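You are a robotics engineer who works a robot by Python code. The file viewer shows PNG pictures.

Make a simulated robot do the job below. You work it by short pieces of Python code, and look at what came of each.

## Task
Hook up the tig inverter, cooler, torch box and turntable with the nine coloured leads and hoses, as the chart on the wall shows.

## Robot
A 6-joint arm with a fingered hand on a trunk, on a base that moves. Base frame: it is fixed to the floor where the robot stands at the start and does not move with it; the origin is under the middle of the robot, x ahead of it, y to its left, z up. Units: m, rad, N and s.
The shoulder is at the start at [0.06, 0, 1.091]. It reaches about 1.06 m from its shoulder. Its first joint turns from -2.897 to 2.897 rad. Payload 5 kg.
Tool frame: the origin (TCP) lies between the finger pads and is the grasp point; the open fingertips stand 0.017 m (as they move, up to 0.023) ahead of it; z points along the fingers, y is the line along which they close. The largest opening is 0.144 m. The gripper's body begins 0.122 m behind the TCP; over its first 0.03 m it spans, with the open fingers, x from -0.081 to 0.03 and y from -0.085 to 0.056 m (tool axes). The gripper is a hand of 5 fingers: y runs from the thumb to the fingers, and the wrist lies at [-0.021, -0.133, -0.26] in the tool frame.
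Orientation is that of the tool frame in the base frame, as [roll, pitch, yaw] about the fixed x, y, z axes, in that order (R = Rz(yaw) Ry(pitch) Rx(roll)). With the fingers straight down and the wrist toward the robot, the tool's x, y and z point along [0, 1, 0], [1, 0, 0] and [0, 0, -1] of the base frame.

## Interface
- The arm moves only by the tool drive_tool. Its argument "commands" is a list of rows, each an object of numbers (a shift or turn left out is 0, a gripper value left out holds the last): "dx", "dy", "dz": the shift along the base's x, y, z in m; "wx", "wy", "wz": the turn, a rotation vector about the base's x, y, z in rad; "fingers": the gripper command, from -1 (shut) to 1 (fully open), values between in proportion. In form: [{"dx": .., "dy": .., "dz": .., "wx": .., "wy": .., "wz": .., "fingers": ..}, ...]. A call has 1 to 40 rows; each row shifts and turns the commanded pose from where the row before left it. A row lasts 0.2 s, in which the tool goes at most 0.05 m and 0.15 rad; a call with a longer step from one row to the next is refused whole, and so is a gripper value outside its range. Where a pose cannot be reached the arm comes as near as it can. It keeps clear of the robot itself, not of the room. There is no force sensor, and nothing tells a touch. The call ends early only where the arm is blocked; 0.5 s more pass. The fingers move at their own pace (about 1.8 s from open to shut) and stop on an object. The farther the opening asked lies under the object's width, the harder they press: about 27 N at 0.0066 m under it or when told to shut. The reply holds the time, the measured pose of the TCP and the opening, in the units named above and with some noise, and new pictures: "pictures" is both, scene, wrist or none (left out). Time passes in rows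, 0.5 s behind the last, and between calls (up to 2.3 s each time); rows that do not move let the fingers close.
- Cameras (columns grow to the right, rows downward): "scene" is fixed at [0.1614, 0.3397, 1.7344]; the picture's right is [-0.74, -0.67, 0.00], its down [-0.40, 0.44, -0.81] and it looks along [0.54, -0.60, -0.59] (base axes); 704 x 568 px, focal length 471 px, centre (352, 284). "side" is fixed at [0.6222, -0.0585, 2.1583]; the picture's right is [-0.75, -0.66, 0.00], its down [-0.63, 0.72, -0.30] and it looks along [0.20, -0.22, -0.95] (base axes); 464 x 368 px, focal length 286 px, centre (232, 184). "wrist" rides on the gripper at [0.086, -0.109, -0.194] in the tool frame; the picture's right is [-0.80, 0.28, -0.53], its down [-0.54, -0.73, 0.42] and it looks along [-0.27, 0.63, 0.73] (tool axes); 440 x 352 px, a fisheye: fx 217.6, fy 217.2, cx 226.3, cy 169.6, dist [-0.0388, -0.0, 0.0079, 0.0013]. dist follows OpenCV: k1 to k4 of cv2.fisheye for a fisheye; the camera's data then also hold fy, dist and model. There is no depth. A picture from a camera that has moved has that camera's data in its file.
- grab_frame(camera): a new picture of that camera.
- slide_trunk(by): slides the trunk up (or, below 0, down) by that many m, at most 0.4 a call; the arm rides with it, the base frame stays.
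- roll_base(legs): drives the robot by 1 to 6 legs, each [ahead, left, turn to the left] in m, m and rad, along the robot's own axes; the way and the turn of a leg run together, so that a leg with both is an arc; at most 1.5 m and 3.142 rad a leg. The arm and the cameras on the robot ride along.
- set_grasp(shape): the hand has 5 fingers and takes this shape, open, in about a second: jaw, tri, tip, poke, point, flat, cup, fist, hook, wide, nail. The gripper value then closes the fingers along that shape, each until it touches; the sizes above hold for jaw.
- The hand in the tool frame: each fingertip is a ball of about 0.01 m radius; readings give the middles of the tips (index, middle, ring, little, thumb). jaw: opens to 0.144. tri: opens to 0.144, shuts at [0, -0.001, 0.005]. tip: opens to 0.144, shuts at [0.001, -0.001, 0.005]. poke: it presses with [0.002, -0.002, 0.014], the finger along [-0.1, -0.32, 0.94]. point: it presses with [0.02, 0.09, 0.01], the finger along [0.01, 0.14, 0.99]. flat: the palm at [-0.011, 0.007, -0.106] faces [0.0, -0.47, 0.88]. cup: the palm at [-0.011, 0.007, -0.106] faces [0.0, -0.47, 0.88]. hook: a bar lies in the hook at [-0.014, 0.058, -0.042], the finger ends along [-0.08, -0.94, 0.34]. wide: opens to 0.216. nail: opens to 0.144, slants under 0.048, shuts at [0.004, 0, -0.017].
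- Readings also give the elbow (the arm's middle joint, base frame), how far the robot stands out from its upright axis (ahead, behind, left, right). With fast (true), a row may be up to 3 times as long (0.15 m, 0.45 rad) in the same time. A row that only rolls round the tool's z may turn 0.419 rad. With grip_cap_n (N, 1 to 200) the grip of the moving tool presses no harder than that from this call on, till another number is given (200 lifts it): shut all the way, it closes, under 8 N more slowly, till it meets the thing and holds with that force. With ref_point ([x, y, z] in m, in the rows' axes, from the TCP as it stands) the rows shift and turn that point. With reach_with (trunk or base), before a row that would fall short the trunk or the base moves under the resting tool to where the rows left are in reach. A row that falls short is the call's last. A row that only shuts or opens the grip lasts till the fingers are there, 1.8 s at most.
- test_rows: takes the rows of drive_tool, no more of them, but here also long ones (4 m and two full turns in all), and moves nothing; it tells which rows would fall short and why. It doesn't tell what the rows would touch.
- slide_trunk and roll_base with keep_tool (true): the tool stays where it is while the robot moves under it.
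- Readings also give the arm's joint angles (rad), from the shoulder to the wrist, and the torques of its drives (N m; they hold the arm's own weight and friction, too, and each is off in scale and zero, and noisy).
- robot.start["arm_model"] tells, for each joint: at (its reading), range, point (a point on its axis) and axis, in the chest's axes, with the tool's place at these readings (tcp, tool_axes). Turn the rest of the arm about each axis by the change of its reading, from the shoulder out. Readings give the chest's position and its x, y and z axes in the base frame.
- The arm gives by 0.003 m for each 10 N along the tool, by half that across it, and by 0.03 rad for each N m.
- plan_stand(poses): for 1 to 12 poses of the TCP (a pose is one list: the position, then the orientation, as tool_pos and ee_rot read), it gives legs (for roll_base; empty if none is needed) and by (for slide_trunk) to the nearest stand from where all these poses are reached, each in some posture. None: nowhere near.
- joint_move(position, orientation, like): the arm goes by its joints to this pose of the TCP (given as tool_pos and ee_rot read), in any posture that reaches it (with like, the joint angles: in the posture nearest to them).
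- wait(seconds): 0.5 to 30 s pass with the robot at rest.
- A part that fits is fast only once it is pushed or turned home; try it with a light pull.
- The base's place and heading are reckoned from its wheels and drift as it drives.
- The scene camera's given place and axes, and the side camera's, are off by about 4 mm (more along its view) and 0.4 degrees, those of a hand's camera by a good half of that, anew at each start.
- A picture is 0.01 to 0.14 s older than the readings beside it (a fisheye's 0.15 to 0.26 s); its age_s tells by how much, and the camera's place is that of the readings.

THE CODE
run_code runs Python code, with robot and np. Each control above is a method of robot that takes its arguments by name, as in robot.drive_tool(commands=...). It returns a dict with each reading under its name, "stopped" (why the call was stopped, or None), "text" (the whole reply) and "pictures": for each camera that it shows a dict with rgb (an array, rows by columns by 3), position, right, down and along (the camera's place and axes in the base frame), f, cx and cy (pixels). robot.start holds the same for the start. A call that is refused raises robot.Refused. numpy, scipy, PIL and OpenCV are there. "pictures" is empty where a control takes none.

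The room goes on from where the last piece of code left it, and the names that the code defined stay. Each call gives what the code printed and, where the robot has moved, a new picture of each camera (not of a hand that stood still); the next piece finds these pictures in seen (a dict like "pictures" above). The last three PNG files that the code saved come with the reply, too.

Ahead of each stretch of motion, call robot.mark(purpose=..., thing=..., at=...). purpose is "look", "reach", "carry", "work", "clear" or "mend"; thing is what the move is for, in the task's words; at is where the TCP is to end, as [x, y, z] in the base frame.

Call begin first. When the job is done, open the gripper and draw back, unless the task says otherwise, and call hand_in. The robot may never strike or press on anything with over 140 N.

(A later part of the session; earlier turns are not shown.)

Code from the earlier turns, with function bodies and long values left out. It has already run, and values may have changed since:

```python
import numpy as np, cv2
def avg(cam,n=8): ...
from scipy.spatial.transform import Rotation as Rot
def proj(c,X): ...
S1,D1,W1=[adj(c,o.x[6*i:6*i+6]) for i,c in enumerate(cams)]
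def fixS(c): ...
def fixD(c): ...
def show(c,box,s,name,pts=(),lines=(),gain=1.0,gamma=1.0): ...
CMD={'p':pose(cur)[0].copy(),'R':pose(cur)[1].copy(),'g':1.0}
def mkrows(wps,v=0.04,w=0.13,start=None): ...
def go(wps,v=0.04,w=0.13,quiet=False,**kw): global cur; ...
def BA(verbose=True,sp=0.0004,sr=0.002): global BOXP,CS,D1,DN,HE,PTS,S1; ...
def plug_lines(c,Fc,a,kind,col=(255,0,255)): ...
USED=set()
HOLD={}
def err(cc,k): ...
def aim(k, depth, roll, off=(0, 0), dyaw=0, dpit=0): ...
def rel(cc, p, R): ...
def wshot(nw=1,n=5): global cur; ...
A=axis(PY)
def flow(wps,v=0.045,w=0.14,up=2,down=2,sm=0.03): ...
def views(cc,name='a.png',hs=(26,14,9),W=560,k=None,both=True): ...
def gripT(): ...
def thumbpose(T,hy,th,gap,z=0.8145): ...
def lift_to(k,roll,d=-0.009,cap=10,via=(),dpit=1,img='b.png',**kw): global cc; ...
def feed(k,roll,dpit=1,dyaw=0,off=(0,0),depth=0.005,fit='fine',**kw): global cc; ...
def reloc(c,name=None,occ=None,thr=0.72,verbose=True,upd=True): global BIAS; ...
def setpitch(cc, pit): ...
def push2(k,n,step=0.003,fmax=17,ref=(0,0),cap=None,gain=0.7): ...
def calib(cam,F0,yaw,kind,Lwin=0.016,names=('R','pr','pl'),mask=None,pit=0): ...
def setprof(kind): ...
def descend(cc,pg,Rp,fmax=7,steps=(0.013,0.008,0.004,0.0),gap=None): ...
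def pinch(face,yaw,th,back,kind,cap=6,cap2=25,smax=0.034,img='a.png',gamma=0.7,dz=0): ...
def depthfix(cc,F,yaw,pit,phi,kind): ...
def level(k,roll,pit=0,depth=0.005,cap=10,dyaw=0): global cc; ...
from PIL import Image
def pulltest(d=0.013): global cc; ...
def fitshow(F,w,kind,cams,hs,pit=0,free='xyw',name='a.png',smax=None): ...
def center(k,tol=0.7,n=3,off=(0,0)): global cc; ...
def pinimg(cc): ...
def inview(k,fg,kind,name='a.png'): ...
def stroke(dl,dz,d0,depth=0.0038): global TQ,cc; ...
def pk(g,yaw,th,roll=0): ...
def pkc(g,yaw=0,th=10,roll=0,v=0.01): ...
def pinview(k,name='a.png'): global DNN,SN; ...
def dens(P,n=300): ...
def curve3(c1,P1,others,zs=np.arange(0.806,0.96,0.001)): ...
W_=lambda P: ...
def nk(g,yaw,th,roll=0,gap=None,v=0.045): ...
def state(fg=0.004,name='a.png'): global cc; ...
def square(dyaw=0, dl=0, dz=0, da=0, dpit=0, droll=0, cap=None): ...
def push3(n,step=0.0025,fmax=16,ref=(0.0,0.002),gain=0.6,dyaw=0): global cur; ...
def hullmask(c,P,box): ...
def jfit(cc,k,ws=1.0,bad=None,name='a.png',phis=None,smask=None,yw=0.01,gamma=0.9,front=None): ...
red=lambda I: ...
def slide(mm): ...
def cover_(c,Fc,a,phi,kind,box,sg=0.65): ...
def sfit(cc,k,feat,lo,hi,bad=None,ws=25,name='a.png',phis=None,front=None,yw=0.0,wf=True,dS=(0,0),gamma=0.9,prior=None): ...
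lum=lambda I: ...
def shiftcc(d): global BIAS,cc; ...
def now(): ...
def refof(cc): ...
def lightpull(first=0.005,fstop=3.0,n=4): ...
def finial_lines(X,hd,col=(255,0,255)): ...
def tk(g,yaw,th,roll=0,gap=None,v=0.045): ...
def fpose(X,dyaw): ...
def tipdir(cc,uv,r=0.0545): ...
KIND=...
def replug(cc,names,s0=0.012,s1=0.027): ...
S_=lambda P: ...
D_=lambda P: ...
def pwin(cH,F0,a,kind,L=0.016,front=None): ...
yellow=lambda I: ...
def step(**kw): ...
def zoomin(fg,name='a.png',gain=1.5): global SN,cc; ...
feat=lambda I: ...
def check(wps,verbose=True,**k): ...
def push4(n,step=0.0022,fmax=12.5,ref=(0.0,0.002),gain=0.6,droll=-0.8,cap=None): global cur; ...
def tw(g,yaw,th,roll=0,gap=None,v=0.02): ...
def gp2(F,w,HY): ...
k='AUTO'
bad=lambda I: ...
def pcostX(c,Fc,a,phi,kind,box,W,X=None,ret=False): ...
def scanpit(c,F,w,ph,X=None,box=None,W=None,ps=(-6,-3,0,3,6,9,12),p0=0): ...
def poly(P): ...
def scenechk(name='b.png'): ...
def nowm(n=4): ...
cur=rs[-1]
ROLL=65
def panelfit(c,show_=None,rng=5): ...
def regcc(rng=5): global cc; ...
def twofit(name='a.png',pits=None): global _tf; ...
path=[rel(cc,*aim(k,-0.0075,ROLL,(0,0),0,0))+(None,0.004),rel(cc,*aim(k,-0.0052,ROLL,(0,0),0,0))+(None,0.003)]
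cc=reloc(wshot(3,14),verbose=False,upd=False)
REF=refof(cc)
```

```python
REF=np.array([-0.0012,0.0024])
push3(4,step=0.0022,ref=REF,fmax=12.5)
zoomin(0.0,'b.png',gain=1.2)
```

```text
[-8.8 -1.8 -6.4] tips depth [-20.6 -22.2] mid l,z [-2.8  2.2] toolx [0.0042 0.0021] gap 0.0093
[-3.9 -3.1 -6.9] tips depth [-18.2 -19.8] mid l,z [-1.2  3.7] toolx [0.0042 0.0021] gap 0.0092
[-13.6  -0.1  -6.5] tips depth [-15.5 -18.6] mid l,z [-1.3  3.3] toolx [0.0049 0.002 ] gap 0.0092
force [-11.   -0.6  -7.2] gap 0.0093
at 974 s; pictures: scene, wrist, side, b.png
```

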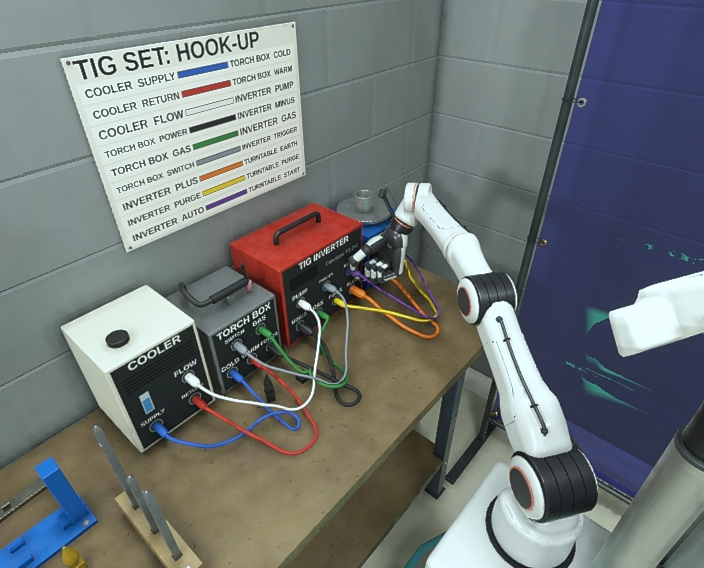

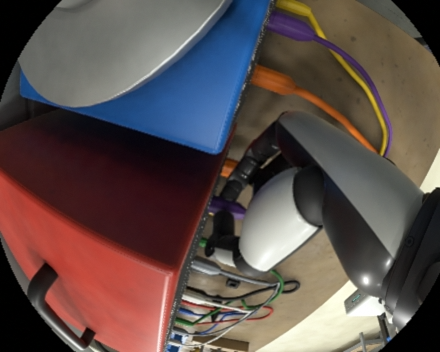

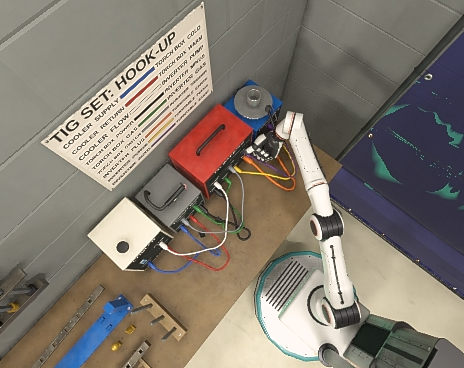

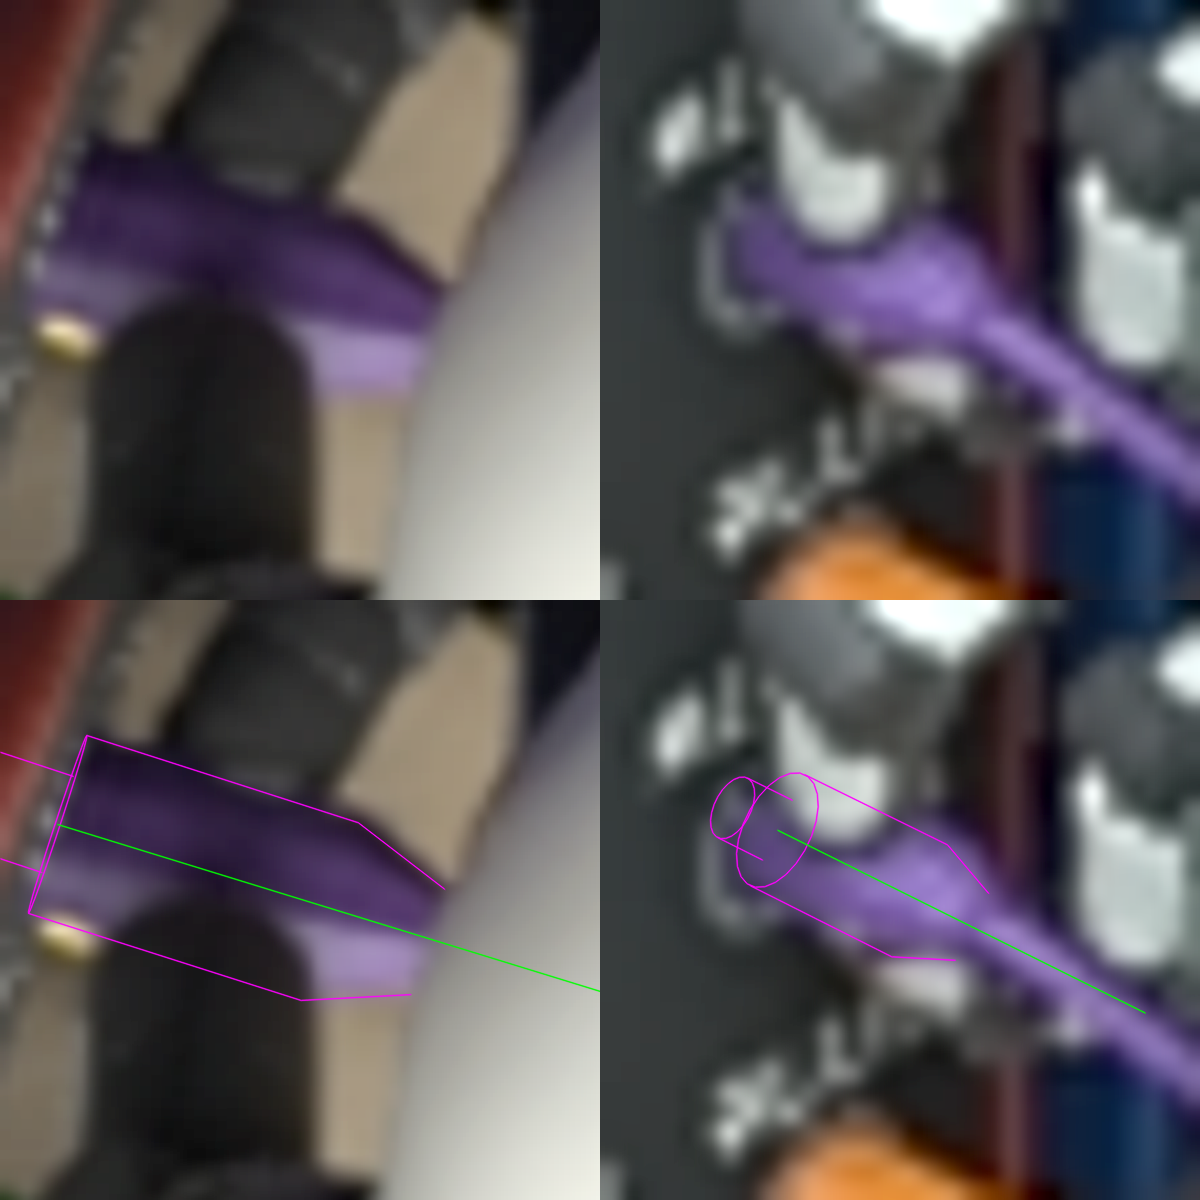

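```python
robot.mark(purpose='work',thing='light pull on purple plug in AUTO',at=(CMD['p']-A*0.007).tolist())
lightpull(first=0.006,fstop=3.0,n=3)
```

```text
[ 3.5 -2.4 -4.3] [-18.1 -17.8]
force [ 3.9 -2.5 -3.7] gap 0.0102 [[-0.0177, -0.0064, -0.0113], [-0.0177, 0.0042, 0.0171]] [ 2.4  1.4 -0.5]
at 975 s; pictures: scene, wrist, side, a.png
```

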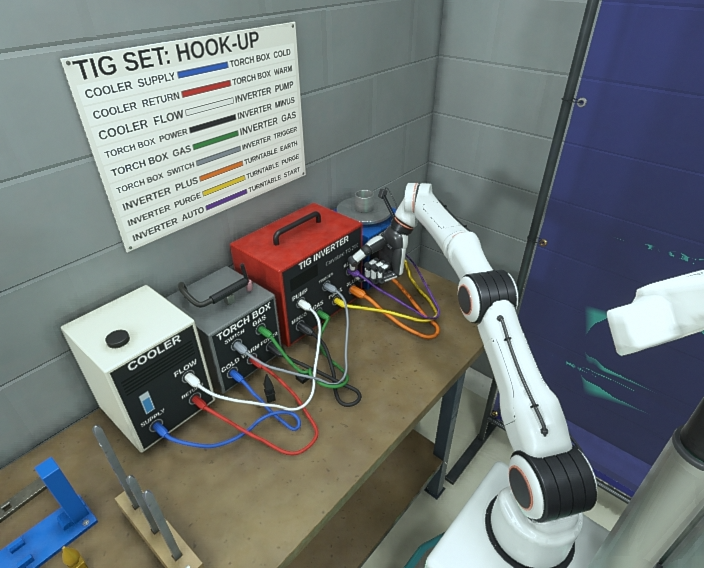

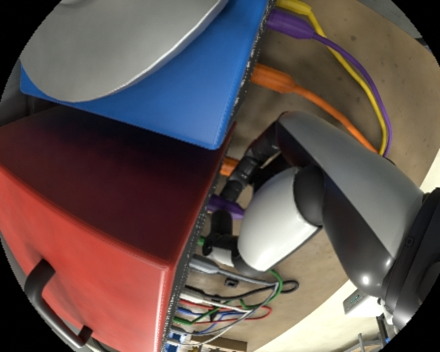

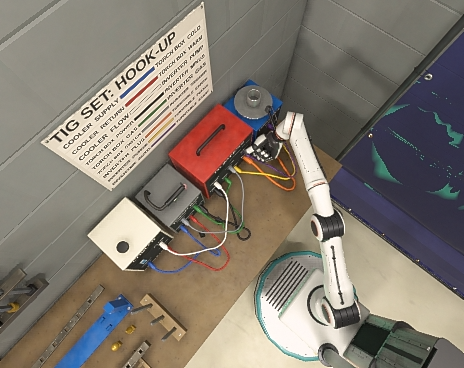

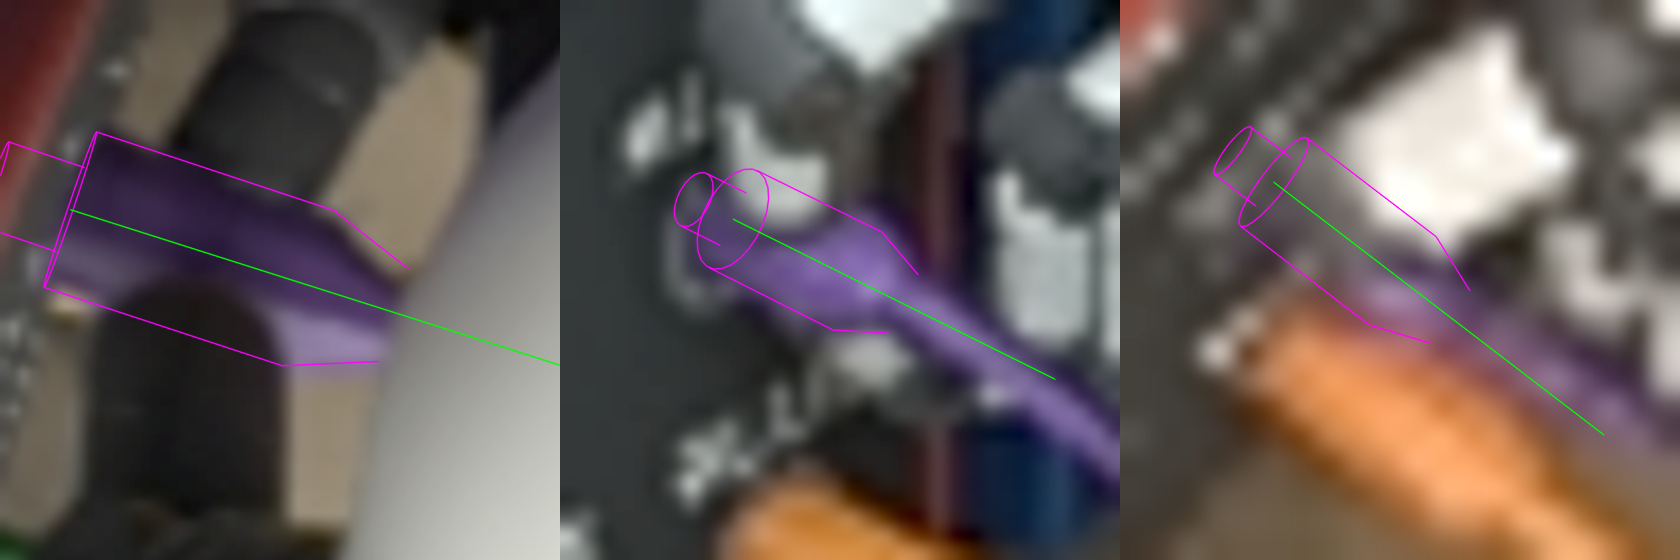

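```python
R=CMD['R']; p1=CMD['p']+A*0.002; print(R[:,2])
w1=(p1-R[:,2]*0.036+A*0.008,R,0.028,0.012)
w2=(w1[0]+[-0.012,-0.006,0.05],Rot.from_rotvec(np.radians(-12)*A).as_matrix()@R,0.03,0.025)
w3=nk([0.83,-0.55,1.04],-3,24,25,0.06,0.04)
w4=nk([0.64,-0.55,1.08],-8,26,5,0.14,0.045)
robot.mark(purpose='clear',thing='second purple plug in AUTO',at=w4[0].tolist())
go([(p1,None,0.028)]); USED.add('AUTO')
fl=flow([w1,w2,w3,w4],up=0.5,down=2,sm=0.015); print(check(fl,w=0.149)); print(robot.test_rows(commands=mkrows(fl,w=0.149)[0])['text'].split('\n')[0])
state(0.0)
```

```text
[ 0.365   0.8397 -0.4021]
t976.0 tcp [ 0.9321 -0.49    0.9317] err mm [1.5 1.7 1.3] rot [-0.3 -0.2 -0. ] gap 0.0124 q [ 0.61  0.94  0.66 -0.08  1.87  0.68]
rows 14 ikerr 0.0000 jump 0.27 marg 0.38 qend [ 0.55 -0.28  1.96 -0.76  1.06  1.25] clear {'thumb-inv': 25, 'knuckle-tt': 30}
True
every row is in reach
force [ 1.7 -0.4 -0.4] gap 0.0294 [[-0.0181, -0.008, -0.02], [-0.0177, 0.0108, 0.0275]] [1.6 3.4 0.9]
at 977 s; pictures: scene, wrist, side, a.png
```

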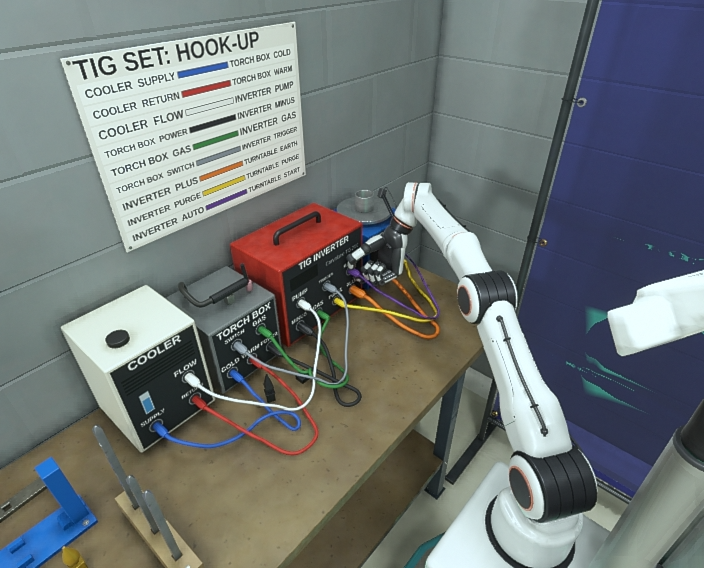

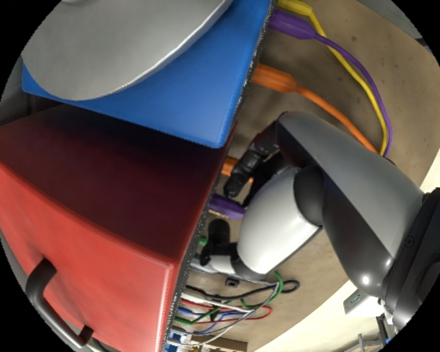

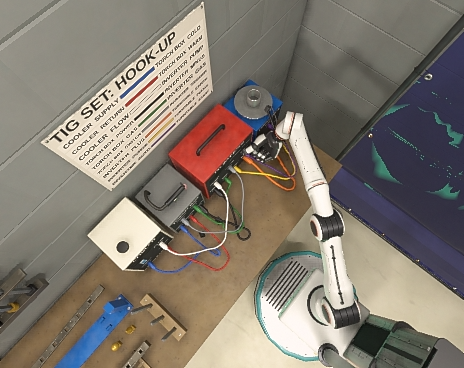

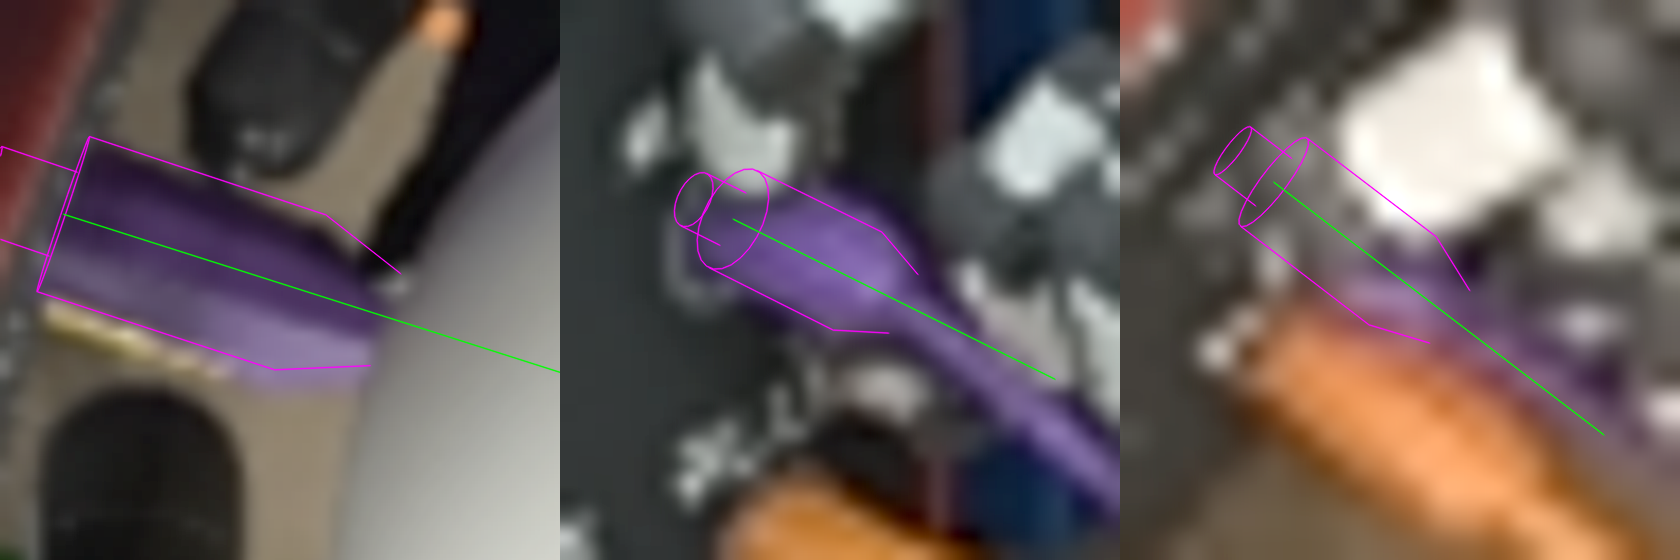

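```python
go(fl,w=0.149,grip_cap_n=200)
cc=reloc(wshot(3,10),verbose=False,upd=False); SN=fixS(avg('scene',16)[0]); DNN=fixD(avg('side',10)[0])
show(SN,(120,190,470,470),4,'a.png',gamma=0.85); show(cc,(0,0,440,352),3,'b.png',gamma=0.85); print(cur['finger_gap'],CMD['g'])
```

```text
t981.2 tcp [ 0.6451 -0.5459  1.0662] err mm [0.1 3.3 2.9] rot [-0.5  0.1  0.1] gap 0.142 q [ 0.53 -0.28  1.96 -0.78  1.07  1.26]
0.142 0.9985724482512492
at 983 s; pictures: scene, wrist, side, a.png, b.png
```

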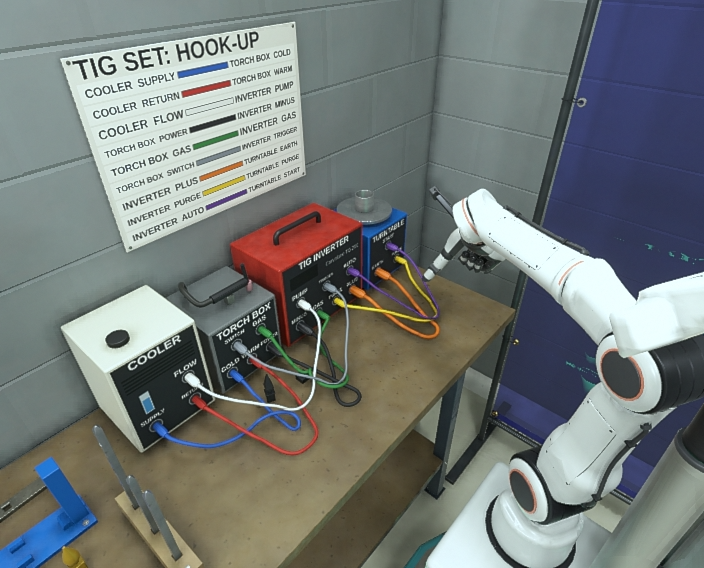

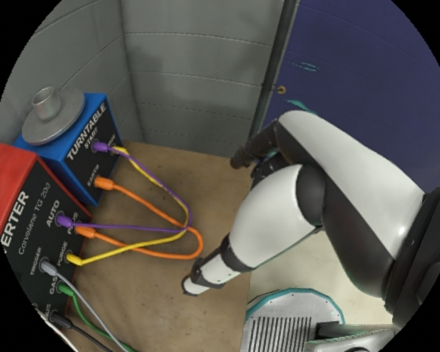

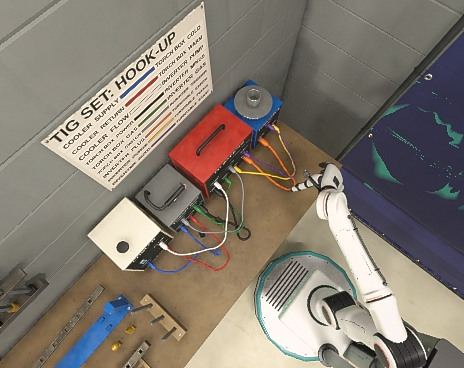

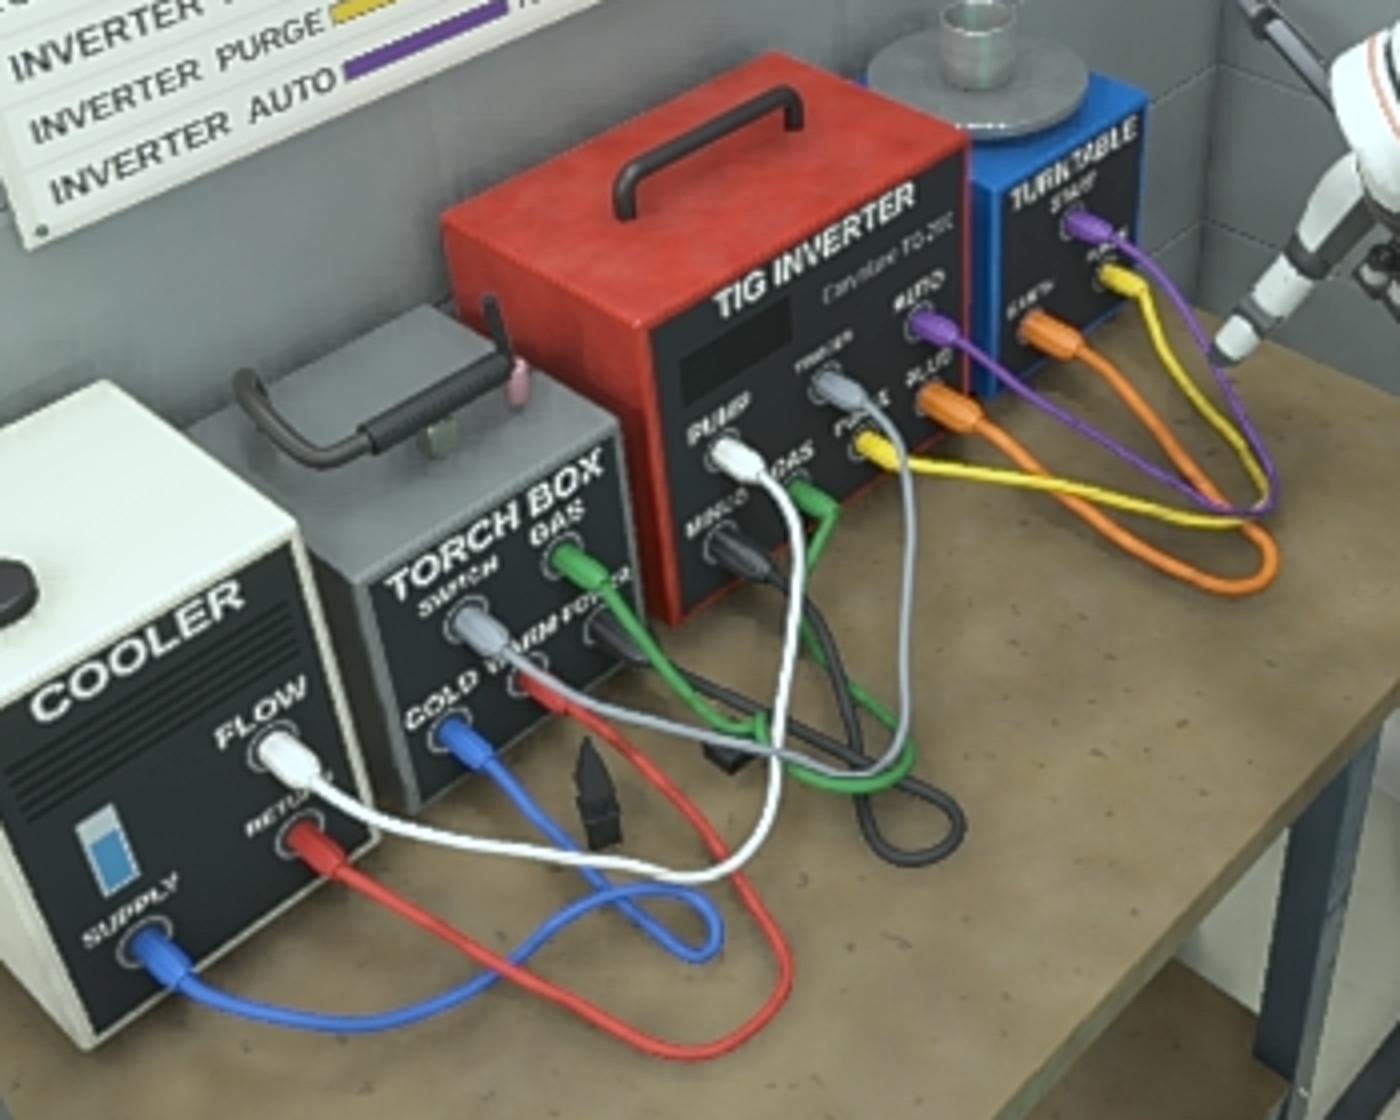

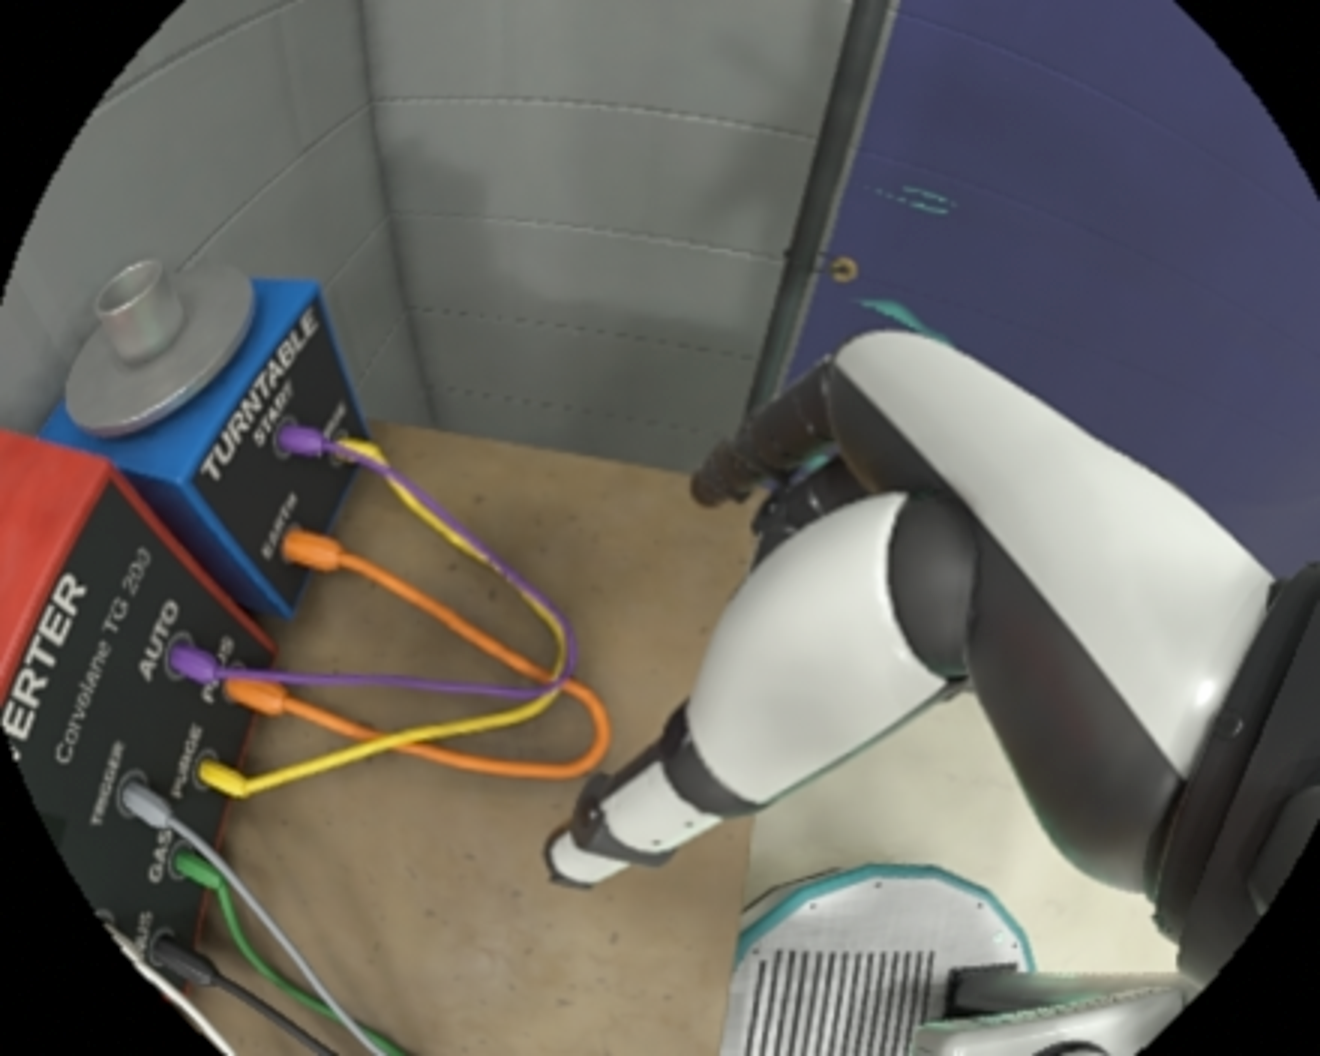

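```python
SN=fixS(avg('scene',30)[0]); DNN=fixD(avg('side',30)[0])
names=['SUPPLY','RETURN','FLOW','COLD','WARM','POWER','SWITCH','TGAS','MINUS','PUMP','IGAS','TRIGGER','IPURGE','PLUS','AUTO','EARTH','START','TPURGE']
ims=[]
for kk in names:
    u=proj(SN,PTS[kk]-A*0.02); im=show(SN,(u[0]-17,u[1]-15,u[0]+17,u[1]+15),9,None,gamma=0.7,lines=plug_lines(SN,PTS[kk],A,KIND.get(kk,'signal')))[:270,:300].copy(); cv2.putText(im,kk,(4,16),0,0.55,(0,255,255),1); ims.append(im)
Image.fromarray(np.vstack([np.hstack(ims[i:i+6]) for i in (0,6,12)])).save('a.png')
a=show(S1,(0,160,520,568),1.7,None); b=show(SN,(0,160,520,568),1.7,None); c_=show(D1,(0,70,340,368),2.6,None); d_=show(DNN,(0,70,340,368),2.6,None)
w_=min(a.shape[1],c_.shape[1]); Image.fromarray(np.vstack([np.hstack([a[:,:w_],b[:,:w_]]),np.hstack([c_[:,:w_],d_[:,:w_]])])).save('b.png')
show(SN,(55,15,315,260),4,'c.png'); print(sorted(USED),len(USED))
```

```text
['AUTO', 'COLD', 'EARTH', 'FLOW', 'IGAS', 'IPURGE', 'MINUS', 'PLUS', 'POWER', 'PUMP', 'RETURN', 'START', 'SUPPLY', 'SWITCH', 'TGAS', 'TPURGE', 'TRIGGER', 'WARM'] 18
at 983 s; pictures: a.png, b.png, c.png
```

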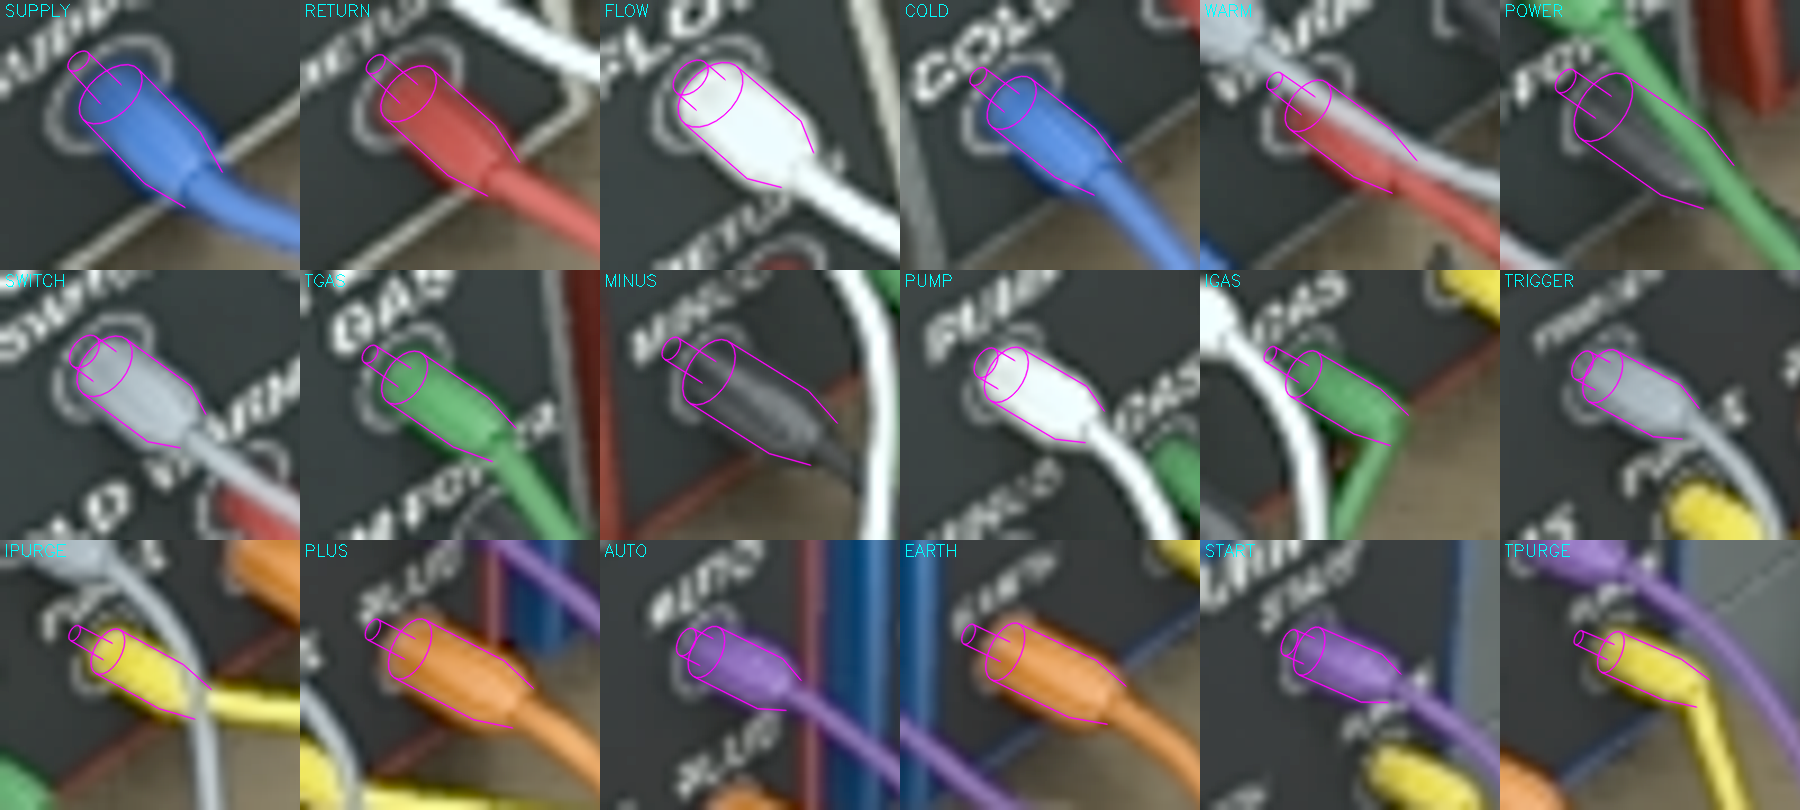

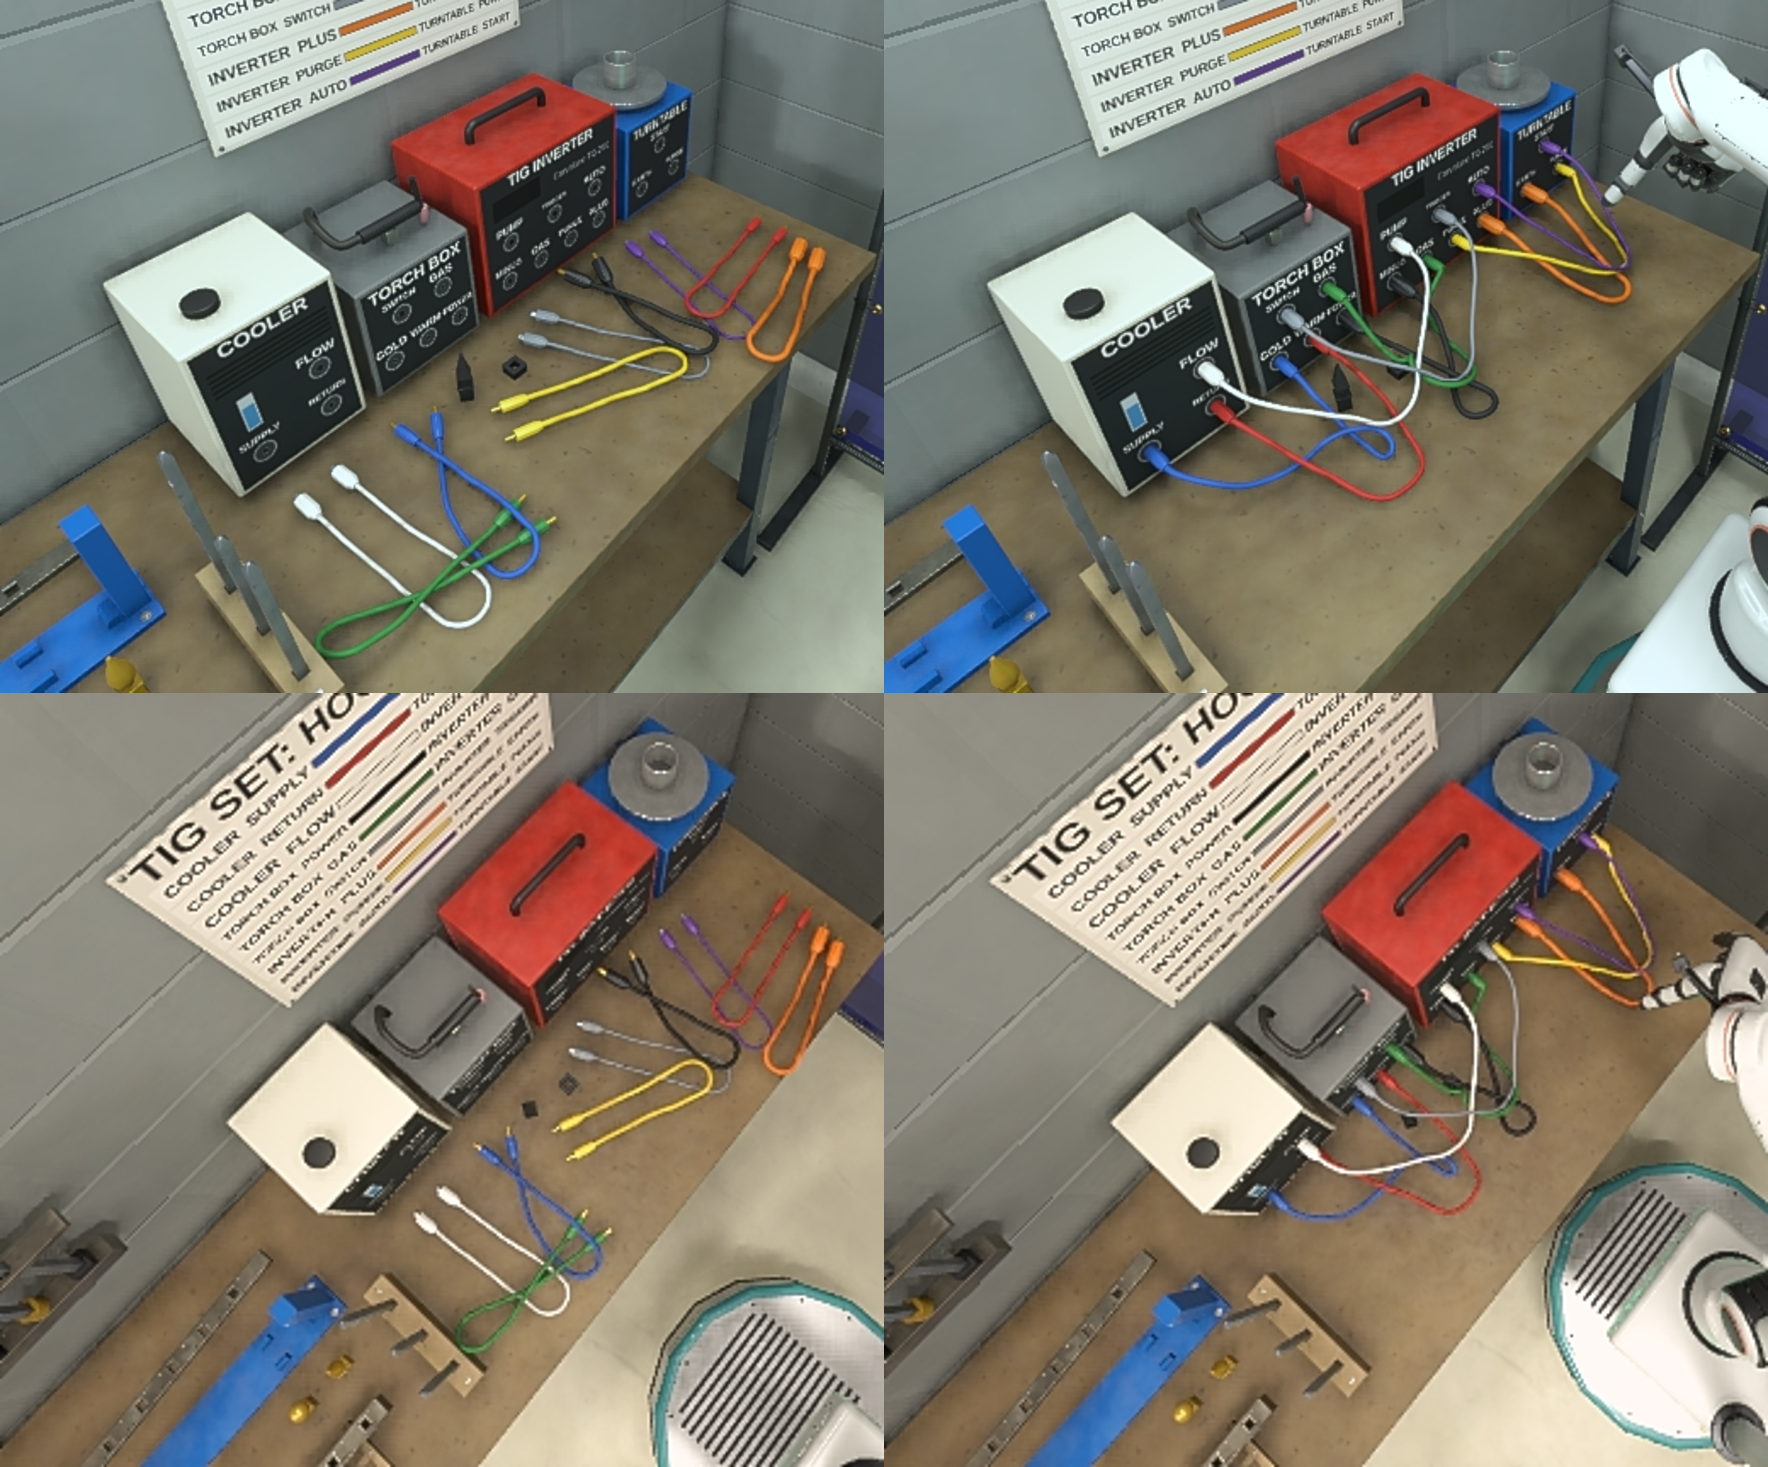

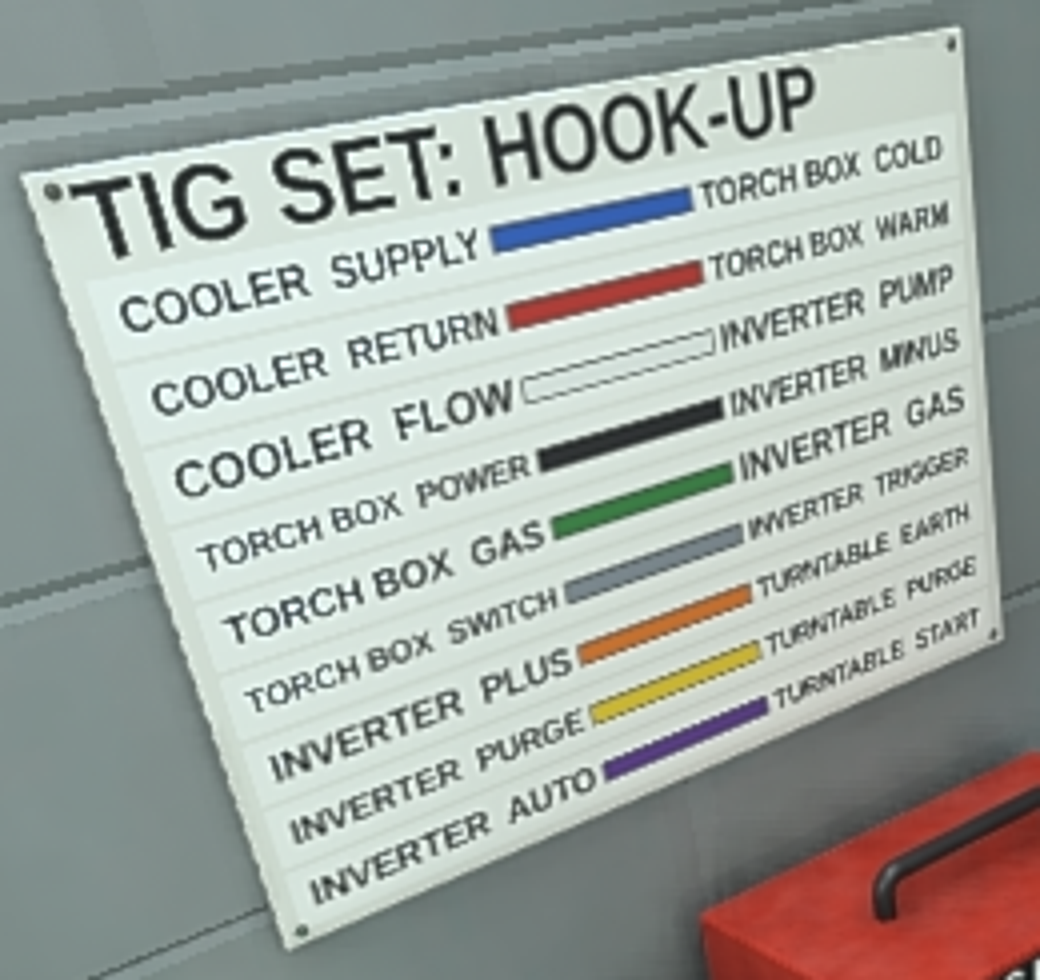

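Request:
hand_in()

```text
Handed in.
```

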